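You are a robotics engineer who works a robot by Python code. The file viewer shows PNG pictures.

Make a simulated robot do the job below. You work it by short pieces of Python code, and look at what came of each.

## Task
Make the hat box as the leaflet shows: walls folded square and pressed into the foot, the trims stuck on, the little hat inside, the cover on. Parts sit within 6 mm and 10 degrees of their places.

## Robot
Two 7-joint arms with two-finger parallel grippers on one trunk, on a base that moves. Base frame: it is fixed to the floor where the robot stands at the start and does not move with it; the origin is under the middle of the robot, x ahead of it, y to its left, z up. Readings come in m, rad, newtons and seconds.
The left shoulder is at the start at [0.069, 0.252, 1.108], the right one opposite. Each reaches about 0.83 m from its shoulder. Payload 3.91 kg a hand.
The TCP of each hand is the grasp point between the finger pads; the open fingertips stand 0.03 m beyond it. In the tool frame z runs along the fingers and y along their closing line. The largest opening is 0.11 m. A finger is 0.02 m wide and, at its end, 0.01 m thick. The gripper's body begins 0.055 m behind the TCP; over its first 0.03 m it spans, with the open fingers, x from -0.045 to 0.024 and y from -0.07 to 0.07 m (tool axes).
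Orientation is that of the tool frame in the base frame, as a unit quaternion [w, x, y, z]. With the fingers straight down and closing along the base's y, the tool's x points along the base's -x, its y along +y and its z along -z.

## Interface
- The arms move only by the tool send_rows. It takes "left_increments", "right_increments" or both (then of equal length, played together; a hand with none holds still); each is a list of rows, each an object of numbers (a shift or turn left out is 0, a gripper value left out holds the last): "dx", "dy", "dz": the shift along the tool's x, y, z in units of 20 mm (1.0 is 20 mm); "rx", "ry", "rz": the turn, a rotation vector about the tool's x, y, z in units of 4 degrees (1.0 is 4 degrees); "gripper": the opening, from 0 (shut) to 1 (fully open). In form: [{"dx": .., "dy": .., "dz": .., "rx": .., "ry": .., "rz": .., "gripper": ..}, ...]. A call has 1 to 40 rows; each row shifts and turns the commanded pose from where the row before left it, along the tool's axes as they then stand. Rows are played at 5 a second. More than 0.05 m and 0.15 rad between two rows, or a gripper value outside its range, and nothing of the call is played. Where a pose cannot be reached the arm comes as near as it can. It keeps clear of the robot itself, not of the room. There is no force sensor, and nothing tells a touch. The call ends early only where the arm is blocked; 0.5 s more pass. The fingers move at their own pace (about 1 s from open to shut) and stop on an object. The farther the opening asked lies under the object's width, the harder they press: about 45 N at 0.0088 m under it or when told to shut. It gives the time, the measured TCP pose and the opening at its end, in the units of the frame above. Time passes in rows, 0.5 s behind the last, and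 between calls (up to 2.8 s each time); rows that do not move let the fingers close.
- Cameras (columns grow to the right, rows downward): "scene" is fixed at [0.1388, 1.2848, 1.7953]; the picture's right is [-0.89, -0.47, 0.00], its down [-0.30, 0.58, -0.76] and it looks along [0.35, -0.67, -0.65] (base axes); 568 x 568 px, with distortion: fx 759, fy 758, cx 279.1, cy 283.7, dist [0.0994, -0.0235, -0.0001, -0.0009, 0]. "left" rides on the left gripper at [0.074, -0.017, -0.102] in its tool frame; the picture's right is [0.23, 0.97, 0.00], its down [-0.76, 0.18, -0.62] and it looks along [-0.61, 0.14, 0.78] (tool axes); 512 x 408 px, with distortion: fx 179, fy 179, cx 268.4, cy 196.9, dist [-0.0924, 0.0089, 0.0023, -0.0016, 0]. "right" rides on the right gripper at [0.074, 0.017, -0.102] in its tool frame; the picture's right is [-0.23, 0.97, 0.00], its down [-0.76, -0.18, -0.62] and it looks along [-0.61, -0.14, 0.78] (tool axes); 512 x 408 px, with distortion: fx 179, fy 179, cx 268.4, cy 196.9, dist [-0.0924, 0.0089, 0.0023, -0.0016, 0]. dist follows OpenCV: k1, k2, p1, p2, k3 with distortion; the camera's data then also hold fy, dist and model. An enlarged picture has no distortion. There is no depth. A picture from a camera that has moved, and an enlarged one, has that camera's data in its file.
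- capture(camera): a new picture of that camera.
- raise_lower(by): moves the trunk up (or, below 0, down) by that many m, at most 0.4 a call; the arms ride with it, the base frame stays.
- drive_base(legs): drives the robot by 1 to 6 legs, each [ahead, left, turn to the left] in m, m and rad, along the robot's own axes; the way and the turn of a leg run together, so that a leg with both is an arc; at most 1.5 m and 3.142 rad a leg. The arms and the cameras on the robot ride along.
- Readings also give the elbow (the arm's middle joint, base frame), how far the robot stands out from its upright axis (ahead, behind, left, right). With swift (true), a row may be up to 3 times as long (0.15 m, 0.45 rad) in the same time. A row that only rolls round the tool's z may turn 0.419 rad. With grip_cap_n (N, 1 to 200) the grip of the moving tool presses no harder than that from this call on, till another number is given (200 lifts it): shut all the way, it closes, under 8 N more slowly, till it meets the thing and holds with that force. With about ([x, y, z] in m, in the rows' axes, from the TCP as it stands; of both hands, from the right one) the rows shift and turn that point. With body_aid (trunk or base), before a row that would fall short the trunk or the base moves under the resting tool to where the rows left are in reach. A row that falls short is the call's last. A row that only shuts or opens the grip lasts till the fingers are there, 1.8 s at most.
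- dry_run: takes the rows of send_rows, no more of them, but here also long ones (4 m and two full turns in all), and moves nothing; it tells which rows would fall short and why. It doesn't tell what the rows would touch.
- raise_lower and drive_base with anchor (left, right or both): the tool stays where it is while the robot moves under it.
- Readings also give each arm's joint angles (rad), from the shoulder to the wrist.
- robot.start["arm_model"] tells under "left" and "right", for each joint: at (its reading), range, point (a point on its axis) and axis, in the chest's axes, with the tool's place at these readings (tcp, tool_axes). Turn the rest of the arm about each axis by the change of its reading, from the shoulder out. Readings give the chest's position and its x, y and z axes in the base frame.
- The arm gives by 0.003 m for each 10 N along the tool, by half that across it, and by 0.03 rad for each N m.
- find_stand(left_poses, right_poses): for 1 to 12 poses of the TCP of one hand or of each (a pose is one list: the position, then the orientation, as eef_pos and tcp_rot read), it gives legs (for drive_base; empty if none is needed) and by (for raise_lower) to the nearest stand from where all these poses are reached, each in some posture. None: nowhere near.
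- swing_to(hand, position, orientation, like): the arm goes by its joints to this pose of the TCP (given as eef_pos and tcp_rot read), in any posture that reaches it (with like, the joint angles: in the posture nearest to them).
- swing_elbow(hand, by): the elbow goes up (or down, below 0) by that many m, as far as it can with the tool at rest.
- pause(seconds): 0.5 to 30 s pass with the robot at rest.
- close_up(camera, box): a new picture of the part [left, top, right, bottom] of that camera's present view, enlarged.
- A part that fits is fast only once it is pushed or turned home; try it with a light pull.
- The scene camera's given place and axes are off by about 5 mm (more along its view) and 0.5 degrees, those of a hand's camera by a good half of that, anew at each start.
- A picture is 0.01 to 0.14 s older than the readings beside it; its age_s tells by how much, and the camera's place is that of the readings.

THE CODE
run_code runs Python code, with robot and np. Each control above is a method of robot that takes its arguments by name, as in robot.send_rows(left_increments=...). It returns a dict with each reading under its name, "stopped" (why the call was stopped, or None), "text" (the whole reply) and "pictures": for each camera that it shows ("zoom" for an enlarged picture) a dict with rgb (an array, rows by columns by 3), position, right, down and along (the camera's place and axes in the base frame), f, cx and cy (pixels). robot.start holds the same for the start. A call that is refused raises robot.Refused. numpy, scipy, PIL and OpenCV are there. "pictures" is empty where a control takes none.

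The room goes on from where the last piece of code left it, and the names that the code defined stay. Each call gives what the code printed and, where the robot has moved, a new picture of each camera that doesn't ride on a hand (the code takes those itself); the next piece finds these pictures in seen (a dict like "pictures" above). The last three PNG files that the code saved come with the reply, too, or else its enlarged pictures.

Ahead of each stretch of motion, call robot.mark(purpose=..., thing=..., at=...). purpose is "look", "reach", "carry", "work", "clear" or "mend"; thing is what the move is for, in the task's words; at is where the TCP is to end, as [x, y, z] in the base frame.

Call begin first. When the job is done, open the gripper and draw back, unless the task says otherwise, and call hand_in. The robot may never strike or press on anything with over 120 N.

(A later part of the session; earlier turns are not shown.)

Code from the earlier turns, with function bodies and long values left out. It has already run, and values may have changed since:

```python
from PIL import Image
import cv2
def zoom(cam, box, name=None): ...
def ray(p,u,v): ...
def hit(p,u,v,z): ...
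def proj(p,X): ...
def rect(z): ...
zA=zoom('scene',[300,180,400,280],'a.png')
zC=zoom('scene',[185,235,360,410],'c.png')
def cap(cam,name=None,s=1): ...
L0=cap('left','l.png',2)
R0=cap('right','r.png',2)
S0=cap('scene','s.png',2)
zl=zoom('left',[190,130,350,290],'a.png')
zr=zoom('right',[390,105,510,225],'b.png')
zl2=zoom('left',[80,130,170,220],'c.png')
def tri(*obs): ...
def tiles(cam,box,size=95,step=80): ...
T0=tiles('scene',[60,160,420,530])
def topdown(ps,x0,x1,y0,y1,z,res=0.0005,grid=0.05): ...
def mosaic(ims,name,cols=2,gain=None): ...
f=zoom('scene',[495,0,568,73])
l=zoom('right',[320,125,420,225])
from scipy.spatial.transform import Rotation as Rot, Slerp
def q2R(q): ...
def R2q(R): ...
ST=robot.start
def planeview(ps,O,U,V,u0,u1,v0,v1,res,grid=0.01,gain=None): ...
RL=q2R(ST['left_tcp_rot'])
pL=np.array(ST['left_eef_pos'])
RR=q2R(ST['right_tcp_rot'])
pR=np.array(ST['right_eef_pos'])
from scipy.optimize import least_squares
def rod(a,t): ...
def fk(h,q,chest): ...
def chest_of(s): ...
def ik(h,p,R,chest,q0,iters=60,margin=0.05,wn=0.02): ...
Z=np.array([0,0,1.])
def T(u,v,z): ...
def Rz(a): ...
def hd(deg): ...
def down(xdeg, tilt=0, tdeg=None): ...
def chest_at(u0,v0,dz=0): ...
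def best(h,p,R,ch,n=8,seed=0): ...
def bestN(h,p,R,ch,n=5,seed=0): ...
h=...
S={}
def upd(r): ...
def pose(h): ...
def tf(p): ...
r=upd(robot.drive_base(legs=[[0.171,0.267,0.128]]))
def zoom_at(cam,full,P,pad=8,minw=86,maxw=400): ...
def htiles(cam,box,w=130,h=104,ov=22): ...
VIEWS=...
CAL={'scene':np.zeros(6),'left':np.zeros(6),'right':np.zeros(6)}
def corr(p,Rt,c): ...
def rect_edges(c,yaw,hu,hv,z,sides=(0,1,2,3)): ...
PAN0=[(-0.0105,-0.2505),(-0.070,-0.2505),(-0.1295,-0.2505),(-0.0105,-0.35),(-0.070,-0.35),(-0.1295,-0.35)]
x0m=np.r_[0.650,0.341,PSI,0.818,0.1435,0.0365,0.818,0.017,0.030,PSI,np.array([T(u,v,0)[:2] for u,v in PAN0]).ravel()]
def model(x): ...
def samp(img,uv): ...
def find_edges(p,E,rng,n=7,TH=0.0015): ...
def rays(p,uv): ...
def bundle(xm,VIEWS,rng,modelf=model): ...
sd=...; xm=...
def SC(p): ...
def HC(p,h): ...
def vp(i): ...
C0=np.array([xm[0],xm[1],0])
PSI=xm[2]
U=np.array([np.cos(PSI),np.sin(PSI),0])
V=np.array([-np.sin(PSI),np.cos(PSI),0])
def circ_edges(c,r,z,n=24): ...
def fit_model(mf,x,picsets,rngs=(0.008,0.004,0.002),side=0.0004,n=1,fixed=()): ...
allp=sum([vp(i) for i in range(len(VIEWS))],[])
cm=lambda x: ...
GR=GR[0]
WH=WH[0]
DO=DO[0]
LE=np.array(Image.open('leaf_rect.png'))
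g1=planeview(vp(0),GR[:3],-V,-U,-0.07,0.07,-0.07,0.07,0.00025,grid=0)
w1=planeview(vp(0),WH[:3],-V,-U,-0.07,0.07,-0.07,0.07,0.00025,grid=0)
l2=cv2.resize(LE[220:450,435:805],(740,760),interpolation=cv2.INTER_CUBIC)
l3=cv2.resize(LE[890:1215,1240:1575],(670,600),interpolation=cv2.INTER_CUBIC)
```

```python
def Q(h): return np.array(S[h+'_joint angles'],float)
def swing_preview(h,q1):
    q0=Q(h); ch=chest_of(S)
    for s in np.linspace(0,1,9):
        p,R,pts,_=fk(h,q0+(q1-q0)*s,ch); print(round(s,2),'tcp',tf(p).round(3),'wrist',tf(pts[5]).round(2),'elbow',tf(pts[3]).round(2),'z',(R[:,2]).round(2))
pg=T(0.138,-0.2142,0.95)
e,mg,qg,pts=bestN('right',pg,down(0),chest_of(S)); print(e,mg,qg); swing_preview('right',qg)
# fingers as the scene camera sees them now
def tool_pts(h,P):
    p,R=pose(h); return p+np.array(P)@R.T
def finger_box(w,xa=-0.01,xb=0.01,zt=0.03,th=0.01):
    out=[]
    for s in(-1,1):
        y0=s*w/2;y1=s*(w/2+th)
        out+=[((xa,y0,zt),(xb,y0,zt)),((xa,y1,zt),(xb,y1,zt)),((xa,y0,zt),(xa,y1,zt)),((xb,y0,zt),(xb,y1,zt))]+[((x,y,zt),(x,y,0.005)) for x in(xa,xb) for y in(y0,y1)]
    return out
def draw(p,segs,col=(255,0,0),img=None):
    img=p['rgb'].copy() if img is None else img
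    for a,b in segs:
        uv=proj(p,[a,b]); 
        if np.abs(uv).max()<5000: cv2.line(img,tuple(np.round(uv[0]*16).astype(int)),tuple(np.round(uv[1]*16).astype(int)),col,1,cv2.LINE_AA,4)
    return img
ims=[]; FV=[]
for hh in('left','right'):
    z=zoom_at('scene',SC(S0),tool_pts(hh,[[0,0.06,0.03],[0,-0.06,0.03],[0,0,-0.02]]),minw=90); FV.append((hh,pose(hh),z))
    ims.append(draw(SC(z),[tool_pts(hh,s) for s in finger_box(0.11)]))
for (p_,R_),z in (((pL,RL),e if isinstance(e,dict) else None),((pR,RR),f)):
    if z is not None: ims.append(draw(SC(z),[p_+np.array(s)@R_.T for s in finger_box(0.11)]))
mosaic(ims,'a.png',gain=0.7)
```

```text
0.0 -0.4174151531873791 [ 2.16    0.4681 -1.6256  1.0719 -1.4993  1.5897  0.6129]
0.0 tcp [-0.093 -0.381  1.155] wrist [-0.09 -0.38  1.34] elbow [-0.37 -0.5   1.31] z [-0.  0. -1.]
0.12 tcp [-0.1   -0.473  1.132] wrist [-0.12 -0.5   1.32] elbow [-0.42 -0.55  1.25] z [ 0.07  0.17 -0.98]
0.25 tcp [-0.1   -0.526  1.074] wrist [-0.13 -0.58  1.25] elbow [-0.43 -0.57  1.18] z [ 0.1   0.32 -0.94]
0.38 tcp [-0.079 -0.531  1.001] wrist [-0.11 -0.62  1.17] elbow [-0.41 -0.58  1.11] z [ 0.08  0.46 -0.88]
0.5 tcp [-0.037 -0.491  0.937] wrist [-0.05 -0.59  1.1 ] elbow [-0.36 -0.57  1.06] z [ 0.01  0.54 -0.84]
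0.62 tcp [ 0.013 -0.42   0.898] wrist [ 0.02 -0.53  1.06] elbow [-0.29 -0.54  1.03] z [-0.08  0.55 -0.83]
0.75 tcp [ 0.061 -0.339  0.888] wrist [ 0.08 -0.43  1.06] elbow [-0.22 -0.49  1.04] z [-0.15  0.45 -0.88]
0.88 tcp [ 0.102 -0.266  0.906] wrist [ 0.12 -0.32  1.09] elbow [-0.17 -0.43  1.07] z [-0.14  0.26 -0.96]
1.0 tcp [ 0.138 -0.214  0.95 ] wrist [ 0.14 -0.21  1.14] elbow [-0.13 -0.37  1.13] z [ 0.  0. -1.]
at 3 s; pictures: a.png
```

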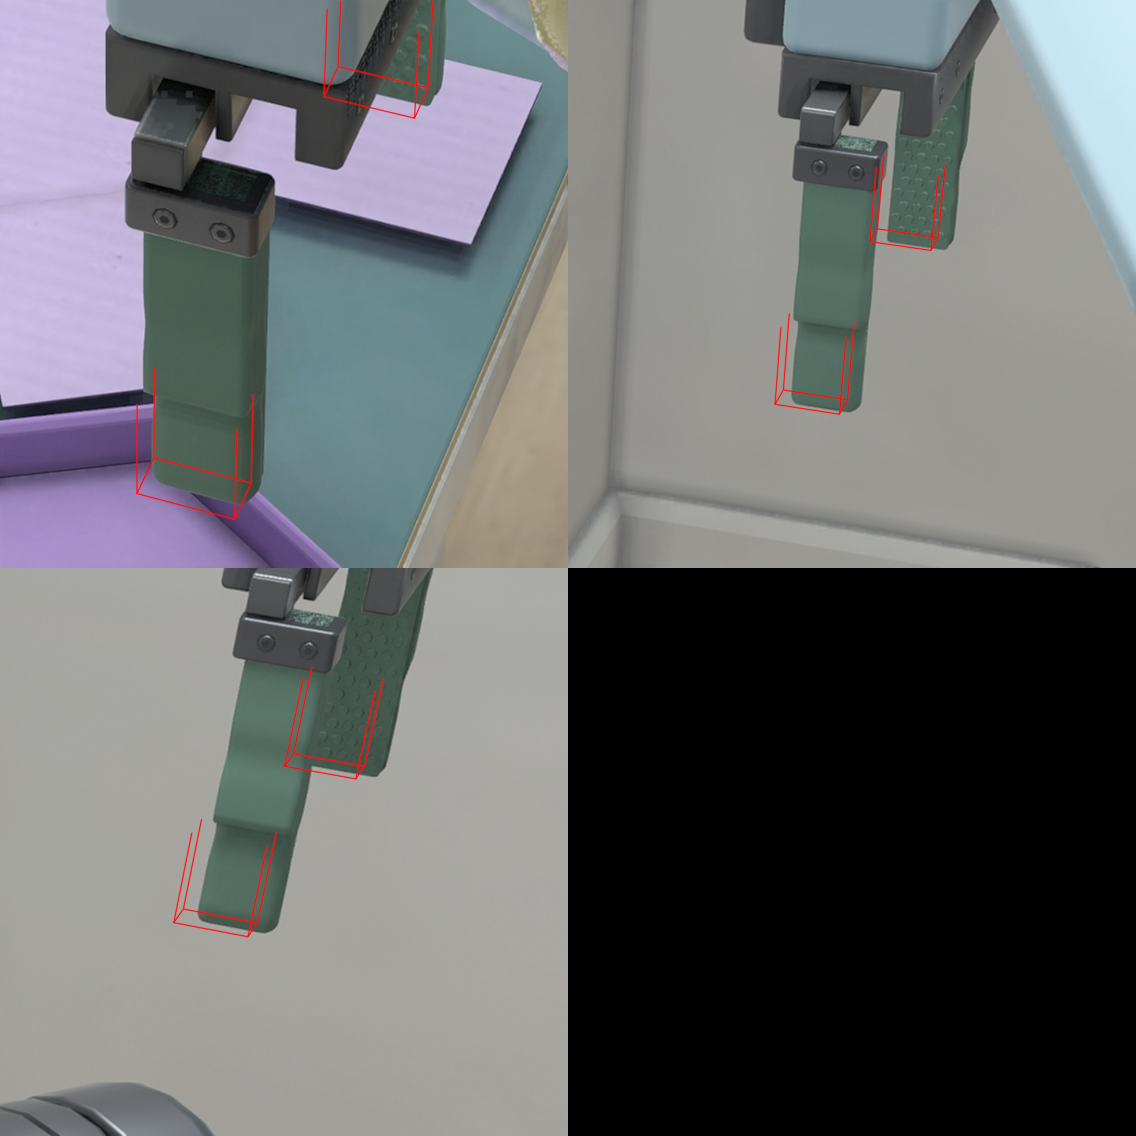

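```python
def fl(p): return [round(float(x),4) for x in p]
pg=T(0.125,-0.2142,1.02)
e,mg,qg,pts=bestN('right',pg,down(0),chest_of(S)); print(e,mg,qg); swing_preview('right',qg)
r=upd(robot.swing_to(hand='right',position=fl(pg),orientation=R2q(down(0)),like=fl(qg))); print(r['text'])
R2=cap('right','r.png',2)
```

```text
0.0 -0.3089893030748312 [ 2.2735  0.4842 -1.6054  1.1065 -1.4422  1.6981  0.6378]
0.0 tcp [-0.093 -0.381  1.155] wrist [-0.09 -0.38  1.34] elbow [-0.37 -0.5   1.31] z [-0.  0. -1.]
0.12 tcp [-0.104 -0.47   1.138] wrist [-0.12 -0.5   1.32] elbow [-0.42 -0.55  1.25] z [ 0.07  0.17 -0.98]
0.25 tcp [-0.105 -0.522  1.086] wrist [-0.13 -0.58  1.26] elbow [-0.43 -0.57  1.18] z [ 0.1   0.33 -0.94]
0.38 tcp [-0.084 -0.526  1.021] wrist [-0.11 -0.61  1.19] elbow [-0.41 -0.58  1.11] z [ 0.08  0.47 -0.88]
0.5 tcp [-0.04  -0.486  0.967] wrist [-0.06 -0.59  1.12] elbow [-0.36 -0.57  1.06] z [ 0.01  0.56 -0.83]
0.62 tcp [ 0.011 -0.416  0.939] wrist [ 0.01 -0.52  1.1 ] elbow [-0.29 -0.54  1.04] z [-0.09  0.56 -0.82]
0.75 tcp [ 0.059 -0.336  0.941] wrist [ 0.08 -0.43  1.11] elbow [-0.22 -0.49  1.06] z [-0.16  0.46 -0.87]
0.88 tcp [ 0.096 -0.265  0.968] wrist [ 0.12 -0.32  1.15] elbow [-0.17 -0.44  1.1 ] z [-0.14  0.27 -0.95]
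1.0 tcp [ 0.125 -0.214  1.02 ] wrist [ 0.12 -0.21  1.21] elbow [-0.14 -0.37  1.17] z [ 0.  0. -1.]
t: 8.6
left_eef_pos: [0.4304, 0.6544, 1.1387]
left_tcp_rot: [0.001, -0.071, 0.998, 0.0]
left_grip_width: 0.1102
left_joint angles: [0.597, 2.206, 0.358, 2.18, -0.803, 1.531, -2.456]
left_elbow: [0.1538, 0.7949, 1.3169]
right_eef_pos: [0.8109, 0.142, 1.0212]
right_tcp_rot: [0.002, 0.998, 0.064, 0.0]
right_grip_width: 0.1101
right_joint angles: [2.243, 0.485, -1.56, 1.107, -1.48, 1.717, 0.639]
right_elbow: [0.5721, -0.0489, 1.164]
trunk travel left (down, up): [-0.373, 0.141]
robot x, y, heading: [0.1491, 0.2737, 0.143]
stands out: [0.737, 0.299, 0.595, 0.448]
chest position: [0.2, 0.2853, 1.121]
chest axes: [[0.8668, 0.1218, -0.4835], [-0.1392, 0.9903, 0.0], [0.4788, 0.0673, 0.8753]]
at 9 s; pictures: scene, r.png
```

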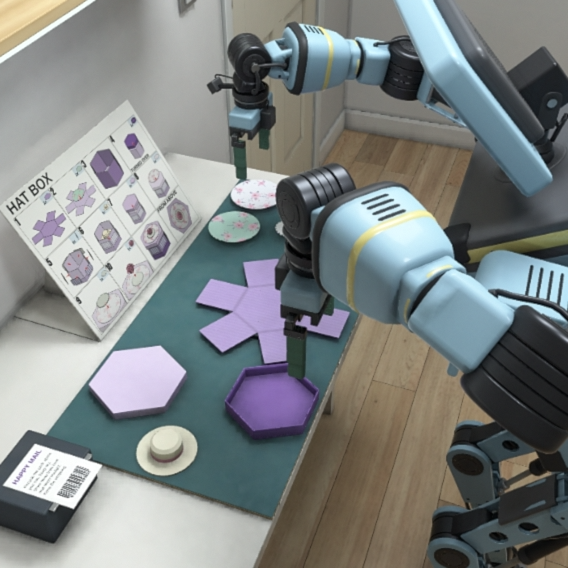

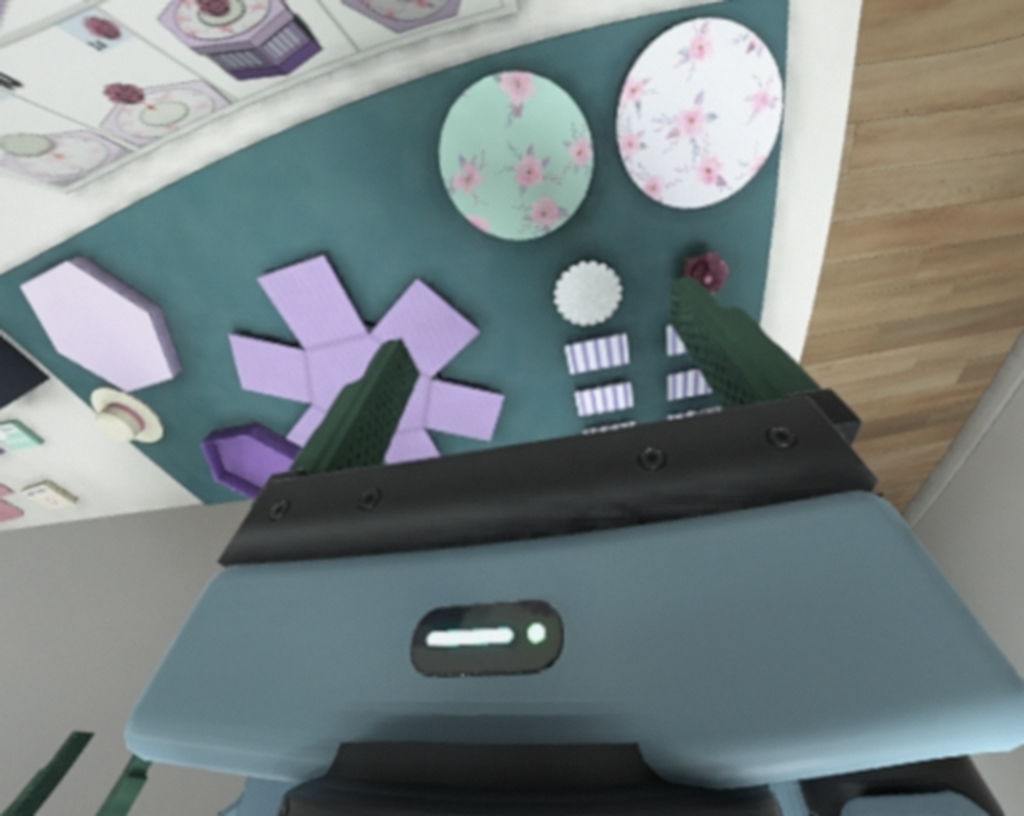

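```python
VIEWS.append(dict(cam='right',R=pose('right')[1],pics=htiles('right',[105,0,400,235])))
def model2(x): return model(x)+circ_edges(x[22:24],x[24],x[28],12)+circ_edges(x[25:27],x[27],x[28],12)
xm2=np.r_[xm,GR[0],GR[1],GR[3],WH[0],WH[1],WH[3],GR[2]]
for rng in (0.01,0.005,0.003): xm2,sd=bundle(xm2,VIEWS,rng,model2)
print(xm2); print(sd[:47]); print(CAL); print([v['d'] for v in VIEWS])
zf1=zoom('right',[140,150,226,219]); zf2=zoom('right',[315,125,401,194]); zf3=zoom('left',[135,125,221,194]); zf4=zoom('left',[305,155,391,224])
mosaic([cv2.resize(z['rgb'],None,fx=1.5,fy=1.5,interpolation=cv2.INTER_CUBIC) for z in (zf1,zf2,zf3,zf4)],'a.png',gain=0.6)
FPOSE={h_:pose(h_) for h_ in('left','right')}
```

```text
n/med mm [(847, 0.12), (125, 0.07), (376, 0.12), (524, 0.1), (697, 0.11), (369, 0.21)] side 0.0007
n/med mm [(894, 0.11), (130, 0.11), (377, 0.16), (556, 0.1), (741, 0.08), (652, 0.04)] side 0.0004
n/med mm [(927, 0.11), (131, 0.16), (381, 0.19), (564, 0.12), (751, 0.11), (672, 0.06)] side 0.0004
[ 0.6642  0.3374  0.1296  0.821   0.1447  0.0368  0.8229  0.0171  0.0301  0.1308  0.6865  0.0888  0.6272  0.0811  0.5679  0.0734  0.6994 -0.01
  0.6401 -0.0177  0.5808 -0.0254  0.86    0.1466  0.056   0.8775  0.0131  0.06    0.8229]
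[0.0005 0.0005 0.0012 0.0022 0.0002 0.0001 0.0022 0.     0.     0.0021 0.0003 0.0003 0.0003 0.0003 0.0003 0.0003 0.0003 0.0003 0.0003 0.0003 0.0003
 0.0003 0.0004 0.0004 0.0001 0.0004 0.0004 0.0001 0.0022 0.0017 0.0017 0.0024 0.0005 0.0006 0.0012 0.0008 0.0008 0.0021 0.0009 0.001  0.0013 0.0004
 0.0004 0.0021 0.0009 0.001  0.0013]
{'scene': array([ 0.0031, -0.0014,  0.0042,  0.0003, -0.007 ,  0.0018]), 'left': array([-0.006 , -0.0004,  0.0005, -0.0007, -0.0013,  0.0045]), 'right': array([-0.0034,  0.0021,  0.0004,  0.0002, -0.0008,  0.001 ])}
[array([ 0., -0.,  0.,  0., -0.,  0.]), array([ 0.0001, -0.    , -0.0002,  0.0003, -0.0005, -0.0001]), array([-0.0002, -0.0001,  0.0001,  0.0001,  0.0004,  0.0005]), array([-0.0002,  0.    ,  0.0002, -0.0004,  0.0005,  0.0003]), array([0.0002, 0.0001, 0.0004, 0.0011, 0.0006, 0.0003]), array([-0.    ,  0.    , -0.0012, -0.0017, -0.0027, -0.0009])]
at 9 s; pictures: a.png
```

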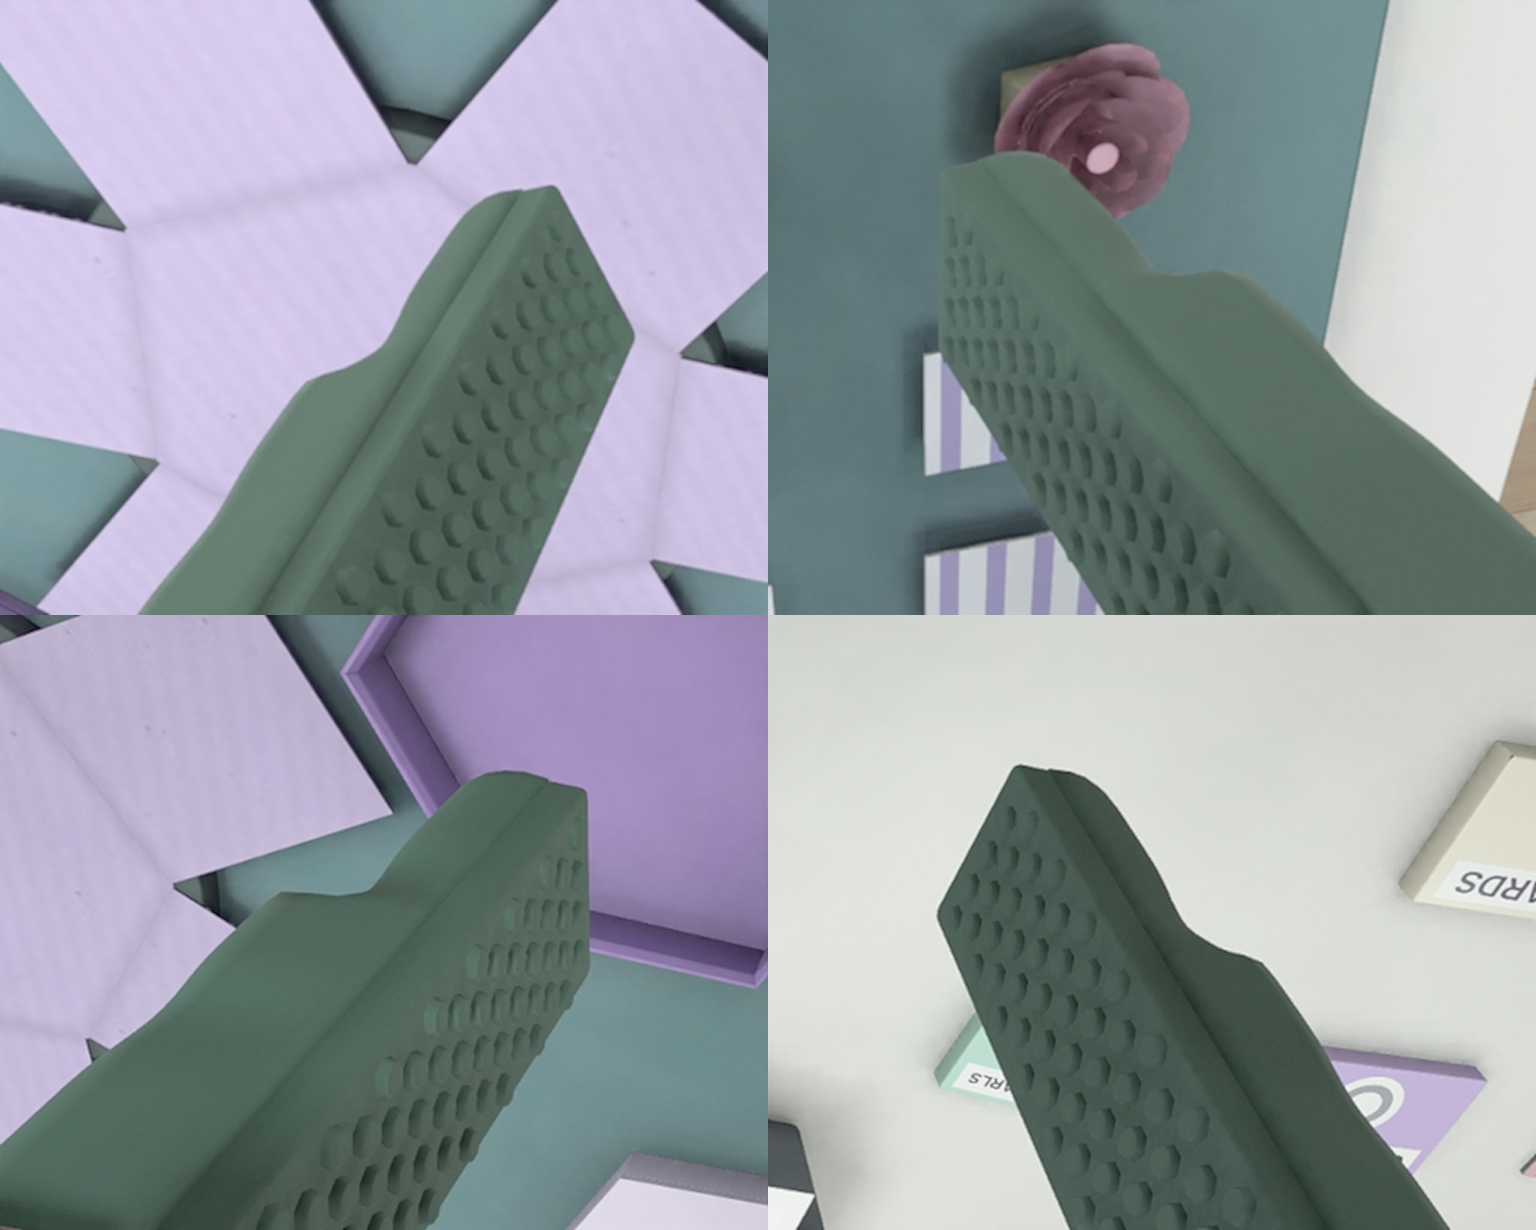

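```python
PADS={'right':[(zf1,555,184,1,-1),(zf1,635,336,-1,-1),(zf2,172,168,1,1),(zf2,172,352,-1,1)],
      'left':[(zf3,587,175,1,-1),(zf3,589,360,-1,-1),(zf4,250,149,1,1),(zf4,169,300,-1,1)]}
PADR={}
for hh in PADS:
    p,R=FPOSE[hh]; rr=[]
    for z,u,v,sx,sy in PADS[hh]:
        o,d=ray(z,(u+0.5)/1.5-0.5,(v+0.5)/1.5-0.5); rr.append((R.T@(o-p),R.T@d,sx,sy))
    PADR[hh]=rr
    def res(y):
        out=[]
        for o,d,sx,sy in rr:
            X=np.array([y[0]+sx*y[3],y[1]+sy*0.0551,y[2]]); dd=Rot.from_rotvec(y[4:7]).as_matrix()@d
            out+=list(np.cross(X-o,dd)/0.0001)
        return np.r_[out,y[4:7]/0.005]
    s=least_squares(res,[0,0,0.03,0.01,0,0,0]); print(hh,'cam',rr[0][0],s.x,np.abs(s.fun).max())
```

```text
right cam [ 0.0732  0.0187 -0.1015] [ 0.0049  0.0013  0.0288  0.0096  0.0032  0.0019 -0.0018] 0.833113245824052
left cam [ 0.0736 -0.0166 -0.1025] [ 0.0037 -0.0006  0.0271  0.0096 -0.0032 -0.0004  0.0003] 0.6429965146922956
at 9 s; pictures: none, as the robot has not moved
```

```python
def zoom(cam, box, name=None):
    r=robot.close_up(camera=cam, box=[int(round(b)) for b in box]); upd(r)
    z=r['pictures']['zoom']
    if name: Image.fromarray(z['rgb']).save(name)
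    return z
def cap(cam,name=None,s=1):
    r=upd(robot.capture(camera=cam)); p=r['pictures'][cam]
    if name:
        im=Image.fromarray(p['rgb']); im=im.resize((im.width*s,im.height*s),Image.LANCZOS); im.save(name)
    return p
r=robot.capture(camera='right'); print(r.keys()); print(r['text']); upd(r)
print(r['pictures']['right']['position'],zf1['position'],VIEWS[-1]['pics'][0]['position'],R2['position'])
print(S['right_eef_pos'],S['right_tcp_rot'])
for hh in('left','right'):
    c=cap(hh); p,R=pose(hh); print(hh,R.T@(c['position']-p),R.T@c['right'],R.T@c['down'],R.T@c['along'])
print(RL.T@(L0['position']-pL),RL.T@L0['right'],RL.T@L0['down'],RL.T@L0['along'])
print(RR.T@(R0['position']-pR),RR.T@R0['right'],RR.T@R0['down'],RR.T@R0['along'])
```

```text
dict_keys(['stopped', 'text', 'taken', 'pictures'])
taken
[0.8859 0.1332 1.1228] [0.8859 0.1332 1.1228] [0.8859 0.1332 1.1228] [0.8859 0.1332 1.1228]
[0.8109, 0.142, 1.0212] [0.002, 0.998, 0.064, 0.0]
left [ 0.0736 -0.0166 -0.1025] [0.2257 0.9743 0.0007] [-0.7615  0.177  -0.6236] [-0.6076  0.1403  0.7817]
right [ 0.0732  0.0187 -0.1015] [-0.2284  0.9736  0.0014] [-0.7621 -0.1778 -0.6226] [-0.6059 -0.1434  0.7825]
[ 0.0742 -0.0157 -0.1033] [ 0.2264  0.9741 -0.0004] [-0.7607  0.1765 -0.6246] [-0.6083  0.1416  0.7809]
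[ 0.0734  0.0158 -0.1039] [-0.2249  0.9744  0.0004] [-0.7618 -0.1756 -0.6236] [-0.6075 -0.1406  0.7818]
at 9 s; pictures: none, as the robot has not moved
```

```python
def orth(M): return Rot.from_matrix(M).as_matrix()
NOM={'left':(np.array([0.074,-0.017,-0.1025]),orth(np.array([[0.226,0.974,0],[-0.7615,0.177,-0.6236],[-0.6075,0.141,0.7817]]).T)),
     'right':(np.array([0.074,0.017,-0.1025]),orth(np.array([[-0.226,0.974,0],[-0.7615,-0.177,-0.6236],[-0.6075,-0.141,0.7817]]).T))}
def tool_of(p,h):
    Rc=orth(np.stack([p['right'],p['down'],p['along']],1)); R=Rc@NOM[h][1].T
    return np.array(p['position'])-R@NOM[h][0],R
def HC(p,h,d=0): return corr(p,tool_of(p,h)[1],CAL[h]+d)
for hh in PADS:
    rr=[]
    for z,u,v,sx,sy in PADS[hh]:
        p,R=tool_of(z,hh); o,d=ray(z,(u+0.5)/1.5-0.5,(v+0.5)/1.5-0.5); rr.append((R.T@d,sx,sy))
    PADR[hh]=rr
FG=np.array([0.029,0.0096])
def bundle(xm,VIEWS,rng,modelf=model):
    E=modelf(xm); OB=[]
    for vw in VIEWS:
        vw.setdefault('d',np.zeros(6)); ei=[];D=[];vis=[]
        for p in vw['pics']:
            o=find_edges(corr(p,vw['R'],CAL[vw['cam']]+vw['d']),E,rng)
            o=[k for k in o if k[0] not in vw.get('skip',())]
            if o: ei+=[k[0] for k in o]; vis+=[k[1] for k in o]; D.append(rays(p,np.array([k[2] for k in o])))
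        OB.append((np.array(ei),np.array(vis),np.vstack(D),np.array(vw['pics'][0]['position'])))
    nm=len(xm); cams=['scene','left','right']
    def res(x,split=False):
        E=modelf(x[:nm]); A=np.array([e[0] for e in E]); B=np.array([e[1] for e in E]); out=[]
        for i,(vw,(ei,vis,D,o)) in enumerate(zip(VIEWS,OB)):
            k=cams.index(vw['cam']); c=x[nm+6*k:nm+6*k+6]+x[nm+19+6*i:nm+25+6*i]
            dR=vw['R']@Rot.from_rotvec(c[3:]).as_matrix()@vw['R'].T; oo=o+vw['R']@c[:3]; DD=D@dR.T
            a=A[ei]-np.outer(vis,Z)*x[nm+18]; n=np.cross(DD,B[ei]-A[ei]); n/=np.linalg.norm(n,axis=1)[:,None]
            rr=((a-oo)*n).sum(1)/0.0003
            if not split: rr=np.sign(rr)*np.sqrt(np.log1p(rr*rr))*np.sqrt(min(1,150/len(ei)))
            out.append(rr)
        if split: return out
        pri=[x[nm:nm+6]/np.r_[[0.006]*3,[0.009]*3],x[nm+6:nm+12]/np.r_[[0.003]*3,[0.005]*3],x[nm+12:nm+18]/np.r_[[0.003]*3,[0.005]*3],[(x[nm+18]-0.0005)/0.001,(x[-2]-0.03)/0.002]]
        for i,vw in enumerate(VIEWS): pri.append(x[nm+19+6*i:nm+25+6*i]/(np.r_[[0.0006]*3,[0.0015]*3] if vw['cam']!='scene' else 1e-5))
        for k,hh in((1,'left'),(2,'right')):
            c=x[nm+6*k:nm+6*k+6]; dR=Rot.from_rotvec(c[3:]).as_matrix()
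            for d,sx,sy in PADR[hh]: pri.append(np.cross(np.array([sx*x[-1],sy*0.0551,x[-2]])-NOM[hh][0]-c[:3],dR@d)/0.00025)
        return np.concatenate(out+pri)
    x=np.concatenate([xm]+[CAL[c] for c in cams]+[[0.0005]]+[vw['d'] for vw in VIEWS]+[FG])
    s=least_squares(res,x,x_scale=1e-3,max_nfev=30); x=s.x; FG[:]=x[-2:]
    for k,c in enumerate(cams): CAL[c]=x[nm+6*k:nm+6*k+6].copy()
    for i,vw in enumerate(VIEWS): vw['d']=x[nm+19+6*i:nm+25+6*i].copy()
    print('n/med mm',[(len(r),round(float(np.median(abs(r))*0.3),2)) for r in res(x,True)],'side',x[nm+18].round(4),'finger',FG)
    return x[:nm],np.sqrt(np.diag(np.linalg.inv(s.jac.T@s.jac)))
for rng in (0.004,0.003): xm2,sd=bundle(xm2,VIEWS,rng,model2)
print(xm2); print(sd[:47]); print(CAL); print(np.array([v['d'] for v in VIEWS]))
```

```text
n/med mm [(907, 0.1), (132, 0.14), (379, 0.17), (558, 0.11), (746, 0.1), (657, 0.05)] side 0.0004 finger [0.0291 0.0097]
n/med mm [(927, 0.1), (131, 0.16), (381, 0.19), (564, 0.13), (751, 0.11), (669, 0.06)] side 0.0003 finger [0.0291 0.0097]
[ 0.6631  0.3387  0.133   0.8187  0.1451  0.0369  0.8207  0.0171  0.0302  0.134   0.6864  0.0895  0.627   0.0815  0.5675  0.0736  0.6997 -0.0096
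  0.6403 -0.0176  0.5808 -0.0255  0.8601  0.1481  0.0562  0.8781  0.0142  0.0602  0.8207]
[0.0004 0.0004 0.0008 0.0015 0.0001 0.     0.0015 0.     0.     0.0021 0.0004 0.0003 0.0004 0.0003 0.0003 0.0003 0.0004 0.0004 0.0004 0.0004 0.0004
 0.0004 0.0005 0.0004 0.0001 0.0005 0.0004 0.0001 0.0015 0.0012 0.0011 0.0018 0.0006 0.0006 0.0008 0.0002 0.0002 0.0014 0.0011 0.0013 0.0012 0.0002
 0.0002 0.0014 0.0009 0.001  0.001 ]
{'scene': array([-0.0021,  0.001 ,  0.0039, -0.0003, -0.0068,  0.0051]), 'left': array([-0.0039,  0.0013,  0.0019, -0.0002, -0.0014,  0.0017]), 'right': array([-0.0047, -0.0002,  0.0011,  0.0005, -0.0011, -0.0024])}
[[-0.      0.      0.     -0.     -0.      0.    ]
 [ 0.     -0.0008 -0.0003  0.0012 -0.0008  0.0004]
 [ 0.      0.      0.0002 -0.0003  0.001  -0.0004]
 [ 0.0001 -0.0001  0.0003 -0.0003  0.0008  0.0001]
 [ 0.001   0.0017  0.0006  0.0001  0.002  -0.0001]
 [ 0.0013  0.0009 -0.0007 -0.002  -0.0011 -0.0009]]
at 9 s; pictures: none, as the robot has not moved
```

```python
from scipy.interpolate import PchipInterpolator
def set_frame(x):
    global C0,PSI,U,V
    C0=np.array([x[0],x[1],0]); PSI=x[2]; U=np.array([np.cos(PSI),np.sin(PSI),0]); V=np.array([-np.sin(PSI),np.cos(PSI),0])
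CMD={'right':[pg.copy(),down(0),1.0],'left':[*pose('left'),1.0]}
set_frame(xm2)
ZT=0.029
def path(h,wps,start=None):
    # wps: list of (p,R,g,n rows); None keeps the last value
    p,R,g=CMD[h] if start is None else start; P=[tf(p)];Rs=[R];G=[g];t=[0]
    for w in wps:
        p=p if w[0] is None else np.array(w[0],float); R=R if w[1] is None else w[1]; g=g if w[2] is None else w[2]
        P.append(tf(p));Rs.append(R);G.append(g);t.append(t[-1]+w[3])
    ang=np.r_[0,np.cumsum([np.linalg.norm(Rot.from_matrix(a.T@b).as_rotvec())+1e-9 for a,b in zip(Rs[:-1],Rs[1:])])]
    Y=np.c_[np.array(P),ang]; tt=np.r_[-0.01,t,t[-1]+0.01]; Y=np.vstack([Y[0],Y,Y[-1]])
    ts=np.arange(1,t[-1]+1); y=PchipInterpolator(tt,Y)(ts); gs=np.interp(ts,t,G)
    sl=Slerp(ang,Rot.from_matrix(np.array(Rs)))(np.clip(y[:,3],0,ang[-1])).as_matrix()
    return [(T(*y[i,:3]),sl[i],float(gs[i])) for i in range(len(ts))]
def to_rows(h,ps):
    p,R,g=CMD[h]; rows=[]
    for pn,Rn,gn in ps:
        d=R.T@(pn-p)/0.02; r=np.degrees(Rot.from_matrix(R.T@Rn).as_rotvec())/4
        assert np.linalg.norm(d)<2.5 and (np.linalg.norm(r)<2.148 or (np.linalg.norm(r[:2])<1e-6 and np.linalg.norm(d)<1e-6 and abs(r[2])<5.9)),(h,len(rows),np.linalg.norm(d),np.linalg.norm(r))
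        rows.append(dict(dx=round(float(d[0]),5),dy=round(float(d[1]),5),dz=round(float(d[2]),5),rx=round(float(r[0]),5),ry=round(float(r[1]),5),rz=round(float(r[2]),5),gripper=round(float(np.clip(gn,0,1)),4))); p,R=pn,Rn
    return rows
def report(hs=('left','right')):
    for h in hs:
        p,R=pose(h); print(h,'at',tf(p),'err mm',((tf(p)-tf(CMD[h][0]))*1000).round(1),'rot err deg',np.degrees(Rot.from_matrix(CMD[h][1].T@R).as_rotvec()).round(2),'grip',S[h+'_grip_width'],'q',Q(h).round(2))
def play(left=None,right=None,dry=False,**kw):
    ps={h:list(x) for h,x in(('left',left),('right',right)) if x}; n=max(len(x) for x in ps.values())
    for x in ps.values(): x+=[x[-1]]*(n-len(x))
    if dry:
        print('dry:',robot.dry_run(**{h+'_increments':to_rows(h,x[:40]) for h,x in ps.items()})['text']); return
    for i in range(0,n,40):
        r=upd(robot.send_rows(**{h+'_increments':to_rows(h,x[i:i+40]) for h,x in ps.items()},**kw))
        for h,x in ps.items(): CMD[h]=list(x[i:i+40][-1])
        if r['stopped']: print(r['text']); break
    print('t',S['t']); report(ps.keys()); return r
def go(h,wps,**kw): return play(**{h:path(h,wps)},**kw)
def mark(purpose,thing,p): robot.mark(purpose=purpose,thing=thing,at=fl(p))
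def W(w): return w/0.1101
GC=tf(np.r_[xm2[22:24],xm2[28]]); WC=tf(np.r_[xm2[25:27],xm2[28]]); print(GC,WC)
OFF=0.018+0.0097
pgr=T(GC[0]-OFF,GC[1],0.844)
mark('reach','green liner disc',pgr)
r=go('right',[(pgr+0.02*Z,down(0),1,8)]); print(r['text'])
R3=cap('right','r.png',2)
```

```text
[ 0.1699 -0.2151  0.8207] [ 0.17   -0.3502  0.8207]
t 10.6
right at [ 0.1419 -0.2148  0.8633] err mm [-0.3  0.4 -0.7] rot err deg [-0.11 -0.01  0.17] grip 0.1101 q [ 2.04  0.43 -1.67  1.   -1.54  1.45  0.58]
t: 10.6
left_eef_pos: [0.4301, 0.6544, 1.1388]
left_tcp_rot: [0.001, -0.071, 0.998, 0.0]
left_grip_width: 0.1102
left_joint angles: [0.613, 2.211, 0.367, 2.169, -0.791, 1.548, -2.461]
left_elbow: [0.1572, 0.7978, 1.3142]
right_eef_pos: [0.8323, 0.1447, 0.8633]
right_tcp_rot: [0.001, 0.998, 0.065, 0.0]
right_grip_width: 0.1101
right_joint angles: [2.044, 0.431, -1.67, 1.0, -1.541, 1.454, 0.578]
right_elbow: [0.5844, -0.0314, 1.0879]
right joints allow a turn about the tool's z of: [2.443, -3.491]
trunk travel left (down, up): [-0.373, 0.141]
robot x, y, heading: [0.149, 0.2737, 0.143]
stands out: [0.758, 0.301, 0.594, 0.434]
chest position: [0.202, 0.2834, 1.1149]
chest axes: [[0.8628, 0.1212, -0.4909], [-0.1392, 0.9903, -0.0001], [0.4861, 0.0684, 0.8712]]
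at 11 s; pictures: scene, r.png
```

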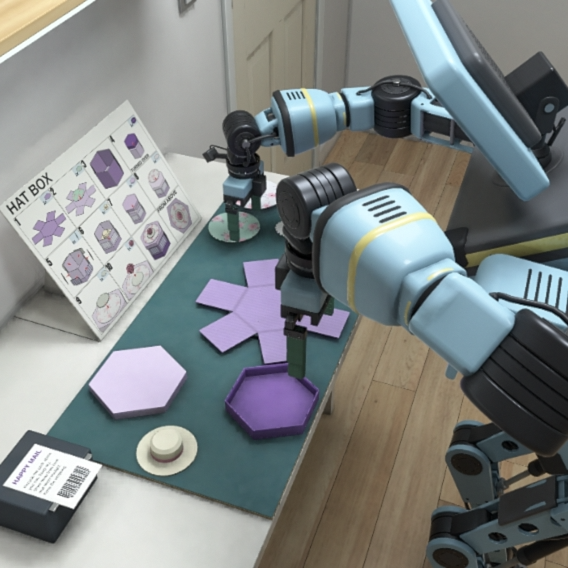

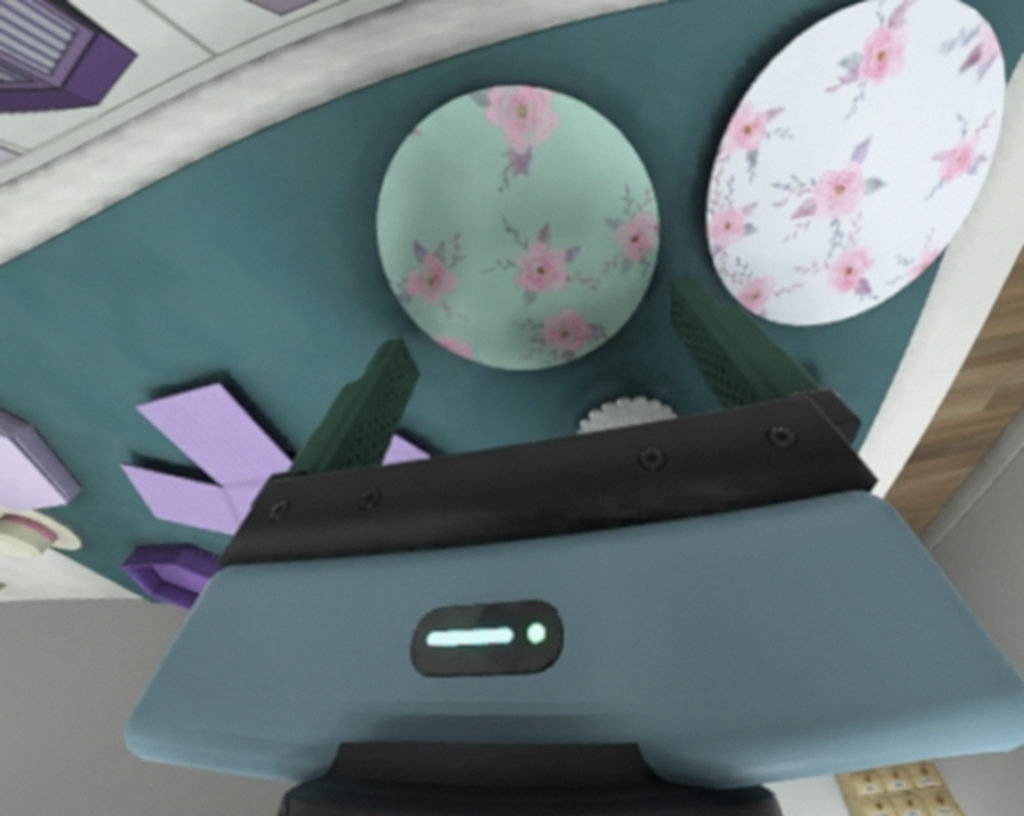

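```python
def TC(p,h,at=None):
    # picture re-posed as if the tool stood exactly at the given (default: commanded) pose
    pt,Rt=tool_of(p,h); q=corr(p,Rt,CAL[h]); pc,Rc=(CMD[h][0],CMD[h][1]) if at is None else at; M=Rc@Rt.T
    q['position']=pc+M@(q['position']-pt)
    for k in('right','down','along'): q[k]=M@q[k]
    return q
zg=zoom('right',[170,30,350,195]); tl=htiles('right',[50,0,512,240],w=160,h=128)
VIEWS.append(dict(cam='right',R=tool_of(zg,'right')[1],pics=[zg]+tl))
x,n,e=fit_model(cm,[*T(*GC),0.056],[TC(zg,'right')],fixed=(3,)); print(tf(x[:3]),n,e)
x2,n,e=fit_model(cm,[*T(*GC),0.056],[HC(zg,'right')],fixed=(3,)); print(tf(x2[:3]),n,e)
xm2,sd=bundle(xm2,VIEWS,0.003,model2); print(xm2); print(CAL); print(VIEWS[-1]['d'])
x,n,e=fit_model(cm,[*T(*GC),xm2[24]],[TC(zg,'right')],fixed=(3,)); print(tf(x[:3]),n,e)
zs=zoom('scene',[190,175,285,270])
mosaic([draw(TC(zg,'right'),[CMD['right'][0]+np.array(s)@CMD['right'][1].T for s in finger_box(0.1102,-0.0097,0.0097,ZT)]),draw(SC(zs),[CMD['right'][0]+np.array(s)@CMD['right'][1].T for s in finger_box(0.1102,-0.0097,0.0097,ZT)])],'a.png')
```

```text
[ 0.1697 -0.2147  0.8208] 38 0.03
[ 0.1707 -0.2134  0.8215] 38 0.03
n/med mm [(927, 0.11), (131, 0.15), (381, 0.18), (564, 0.12), (751, 0.14), (671, 0.06), (481, 0.06)] side 0.0003 finger [0.0291 0.0097]
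[ 0.6631  0.3392  0.1335  0.8188  0.1451  0.0369  0.8207  0.0172  0.0302  0.1346  0.6865  0.0899  0.6271  0.082   0.5676  0.074   0.6998 -0.0092
  0.6404 -0.0172  0.5809 -0.0251  0.8602  0.1486  0.0562  0.8782  0.0147  0.0602  0.8207]
{'scene': array([-0.0023,  0.0011,  0.0042, -0.0001, -0.0066,  0.0055]), 'left': array([-0.0039,  0.0012,  0.0019, -0.0005, -0.0013,  0.0012]), 'right': array([-0.0047, -0.0002,  0.0012,  0.0006, -0.0014, -0.003 ])}
[-0.0003  0.001   0.0003 -0.0003 -0.0007 -0.0012]
[ 0.1695 -0.2147  0.8202] 38 0.04
at 11 s; pictures: a.png
```

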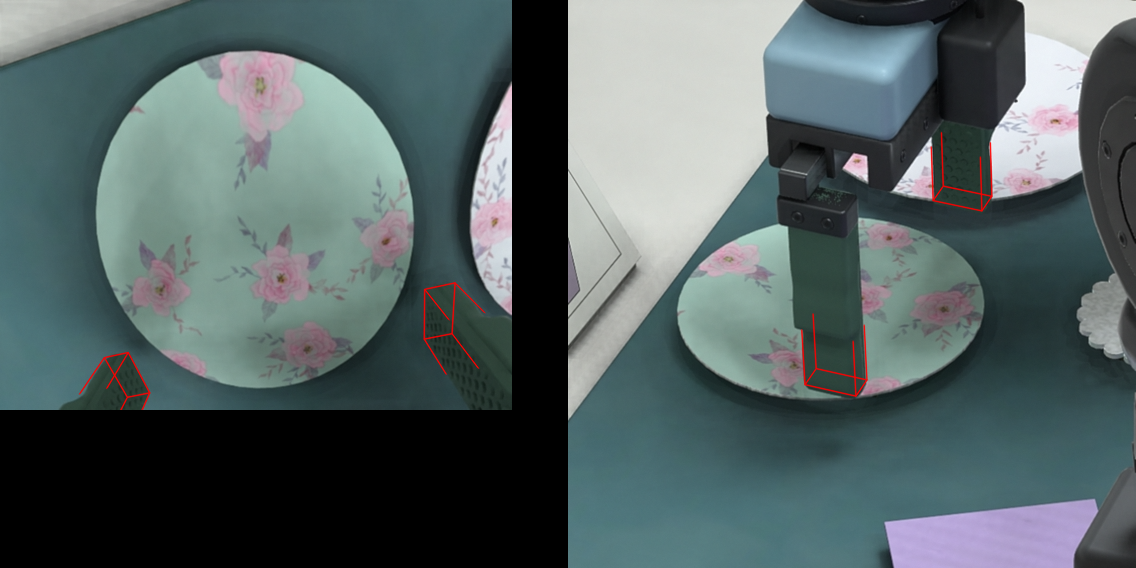

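```python
pgr=T(0.1696-OFF,-0.2147,0.8445)
mark('reach','green liner disc',pgr)
r=go('right',[(pgr,None,1,4),(None,None,1,1),(None,None,W(0.102),2),(None,None,None,3)],grip_cap_n=14)
zg=zoom('right',[150,20,370,215],'a.png')
x,n,e=fit_model(cm,[*T(*GC),0.0561],[TC(zg,'right')],fixed=(3,)); print(tf(x[:3]),n,e)
```

```text
t 13.0
right at [ 0.1422 -0.2152  0.8445] err mm [ 0.3 -0.5  0. ] rot err deg [-0.11 -0.01  0.17] grip 0.1046 q [ 2.01  0.42 -1.68  0.98 -1.55  1.42  0.57]
[ 0.1691 -0.2145  0.8197] 34 0.04
at 13 s; pictures: scene, a.png
```

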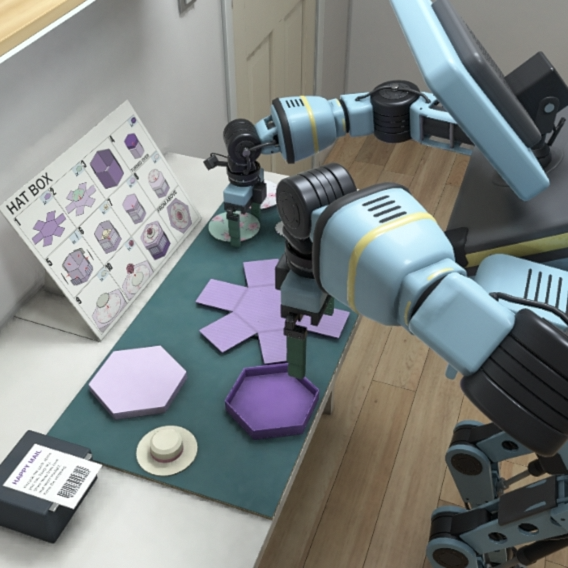

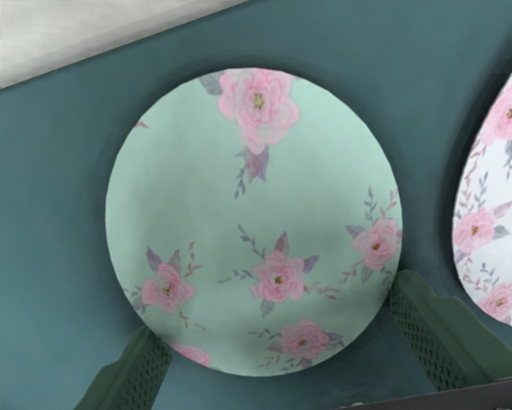

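```python
mark('carry','green liner disc',T(-OFF,0,0.85))
r=go('right',[(pgr+0.02*Z,None,None,4)])
zg=zoom('right',[150,20,370,215]); zs=zoom('scene',[190,175,285,270])
def tdisc(x):
    Rm=rod(U,x[4])@rod(V,x[5]); c=np.array(x[:3]); return [(c+Rm@(a-c),c+Rm@(b-c),Rm@n) for a,b,n in circ_edges(x[:2],x[3],x[2],48)]
x,n,e=fit_model(tdisc,[*T(0.169,-0.2146,0.84),0.0561,0,0],[TC(zg,'right'),SC(zs)],fixed=(3,)); print(tf(x[:3]),np.degrees(x[4:]),n,e)
mosaic([zg['rgb'],zs['rgb']],'a.png')
```

```text
t 14.2
right at [ 0.1423 -0.2139  0.8637] err mm [ 0.4  0.8 -0.8] rot err deg [-0.11 -0.01  0.17] grip 0.1046 q [ 2.04  0.43 -1.67  1.   -1.54  1.46  0.58]
[ 0.1693 -0.2149  0.8392] [1.434  0.5481] 49 0.12
at 14 s; pictures: scene, a.png
```

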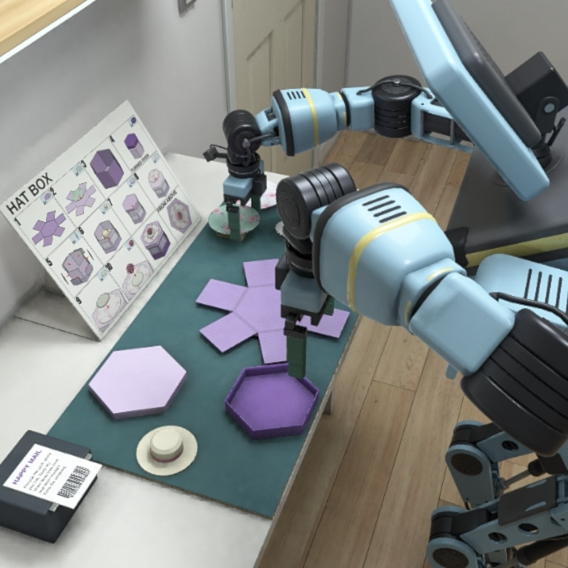

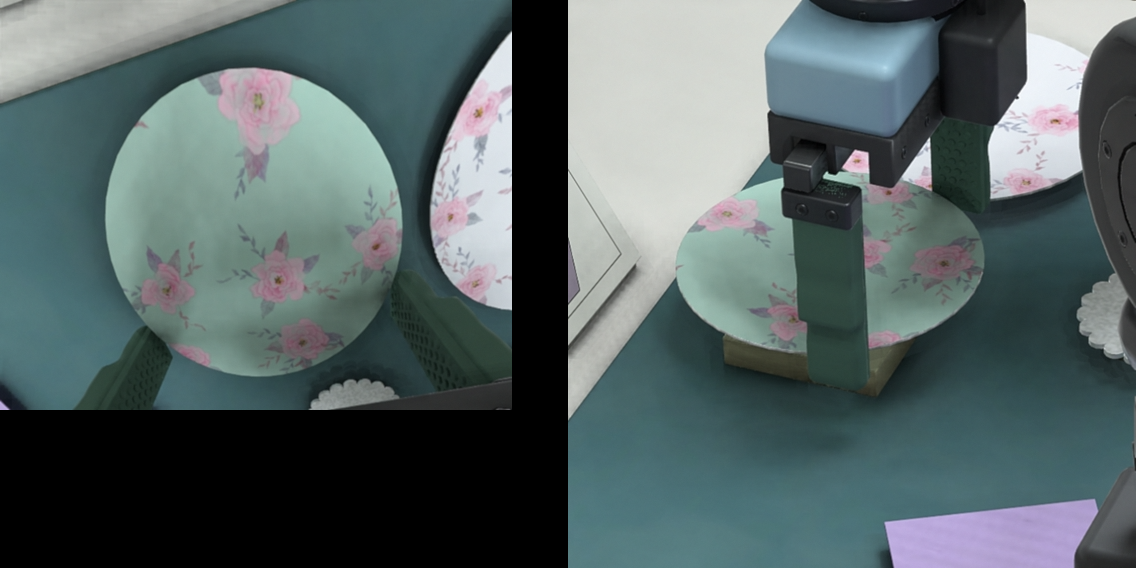

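```python
set_frame(xm2)
pl=T(-OFF+0.0003,0,0.850)
mark('carry','green liner disc',pl)
r=go('right',[(T(0.06,-0.11,0.885),down(0),None,5),(pl+0.008*Z,None,None,6)])
zg=zoom('right',[150,20,370,215]); tl=htiles('right',[60,0,480,240],w=160,h=128)
x,n,e=fit_model(cm,[*T(0,0,0.833),0.0561],[TC(zg,'right')],fixed=(3,)); print('disc',tf(x[:3]),n,e)
bm=lambda x:model(np.r_[x,xm2[6:22]])[:18]
xb,n,e=fit_model(bm,xm2[:6],[TC(p,'right') for p in tl],n=7,fixed=(4,5),rngs=(0.004,0.002)); print('blank',tf(np.r_[xb[:2],xb[3]]),np.degrees(xb[2]-PSI),n,e)
cap('right','r.png',2);
```

```text
t 17.0
right at [-0.0257 -0.0004  0.8574] err mm [ 1.7 -0.4 -0.6] rot err deg [-0.11 -0.01  0.2 ] grip 0.1046 q [ 2.04  0.24 -1.69  1.6  -1.62  1.44  1.38]
disc [-0.0002  0.0001  0.8331] 1 0.0
blank [-0.0011  0.0015  0.819 ] 0.30131574758336316 101 0.05
at 17 s; pictures: scene, r.png
```

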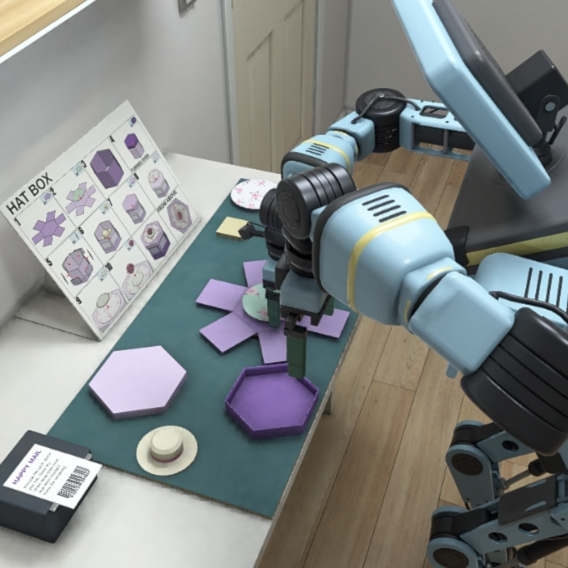

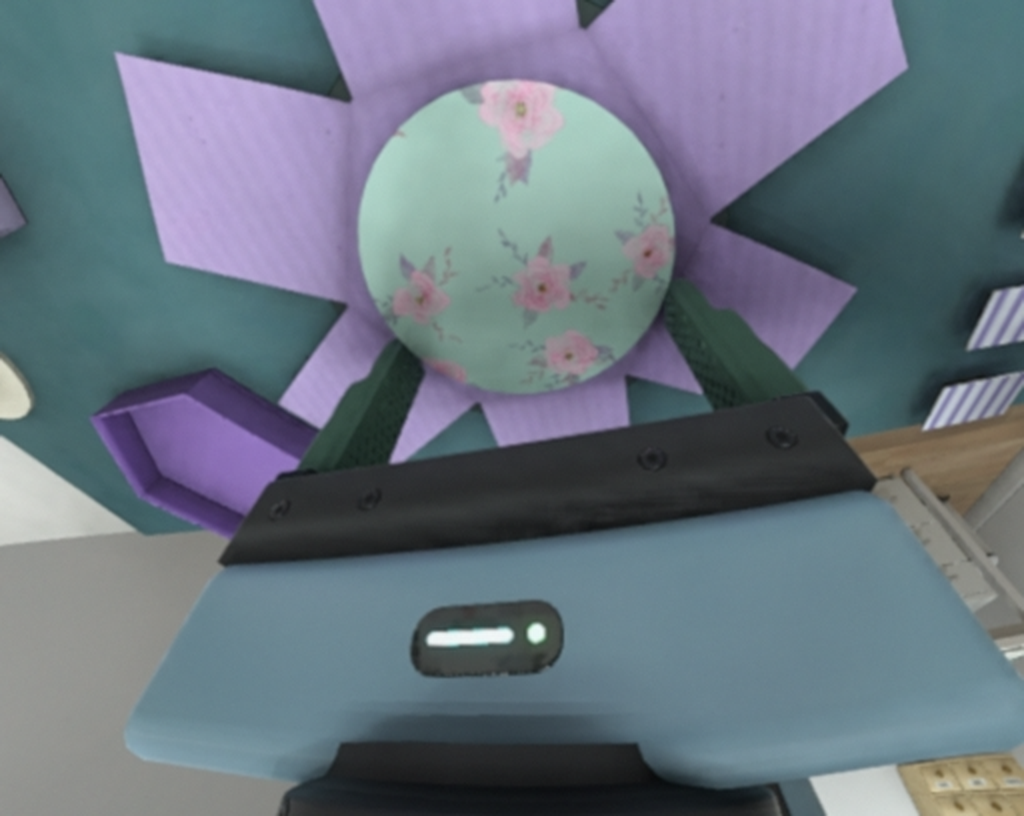

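```python
VIEWS.append(dict(cam='right',R=tool_of(zg,'right')[1],pics=tl,skip=set(range(42,54))))
pl=T(-0.0011-0.0274,0.0015,0.849)
mark('carry','green liner disc',pl)
r=go('right',[(pl,None,None,3),(None,None,None,1),(None,None,1,1),(None,None,None,2)])
def find_edges(p,E,rng,n=7,TH=0.0015,mode=None):
    mode=mode or EMODE[0]
    img=p['rgb'].astype(np.float32); F=img[...,0]
    H_,W_=F.shape; out=[]
    if mode=='green': F=128+3*(img[...,1]-img[...,2])
    for ei,(a,b,nr) in enumerate(E):
        vis=np.dot(np.array(p['position'])-a,nr)>0.05*np.linalg.norm(np.array(p['position'])-a)
        for t in (np.linspace(0.15,0.85,n) if n>1 else [0.5]):
            X=a+(b-a)*t
            if np.dot(X-p['position'],p['along'])<0.02: continue
            s=np.linspace(-rng,rng,81); uv=proj(p,X+s[:,None]*nr)
            if uv.min()<3 or uv[:,0].max()>W_-4 or uv[:,1].max()>H_-4: continue
            if mode=='any':
                f3=cv2.GaussianBlur(samp(img,uv[None]),(0,0),1.2)[0]; g=np.linalg.norm(np.gradient(f3,axis=0),axis=1)
                if g[4:-4].max()<1.0: continue
            else:
                f=samp(F,uv[None])[0]; hi=np.median(f[:8]); lo=np.median(f[-8:])
                if mode=='red' and (hi<105 or lo>0.6*hi or lo>125): continue
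                if mode=='green' and (hi<130 or lo>80): continue
                g=-np.gradient(cv2.GaussianBlur(f[None],(0,0),1.2)[0])
                if g[4:-4].max()<1.5: continue
            k=int(np.argmax(g[4:-4]))+4
            j=np.arange(max(k-4,0),min(k+5,81)); w=np.clip(g[j]-0.4*g[k],0,None); kk=(j*w).sum()/w.sum()
            out.append((ei,vis,np.array([np.interp(kk,np.arange(81),uv[:,0]),np.interp(kk,np.arange(81),uv[:,1])])))
    return out
EMODE=['green']
zg=zoom('right',[150,20,370,215],'a.png'); tl=htiles('right',[60,0,480,240],w=160,h=128)
x,n,e=fit_model(cm,[*T(0,0,0.821),0.0561],[TC(zg,'right')],fixed=(3,)); print('disc',tf(x[:3]),n,e)
EMODE[0]='red'
xb,n,e=fit_model(bm,xm2[:6],[TC(p,'right') for p in tl],n=7,fixed=(4,5),rngs=(0.004,0.002)); print('blank',tf(np.r_[xb[:2],xb[3]]),np.degrees(xb[2]-PSI),n,e)
cap('right','r.png',2);
```

```text
t 18.6
right at [-0.0296  0.0014  0.8488] err mm [-1.1 -0.1 -0.2] rot err deg [-0.11 -0.01  0.31] grip 0.1098 q [ 2.02  0.23 -1.7   1.6  -1.63  1.44  1.38]
disc [-0.0012  0.0017  0.819 ] 36 0.04
blank [-0.0007  0.0009  0.8177] 0.3201335857212656 98 0.04
at 19 s; pictures: scene, a.png, r.png
```

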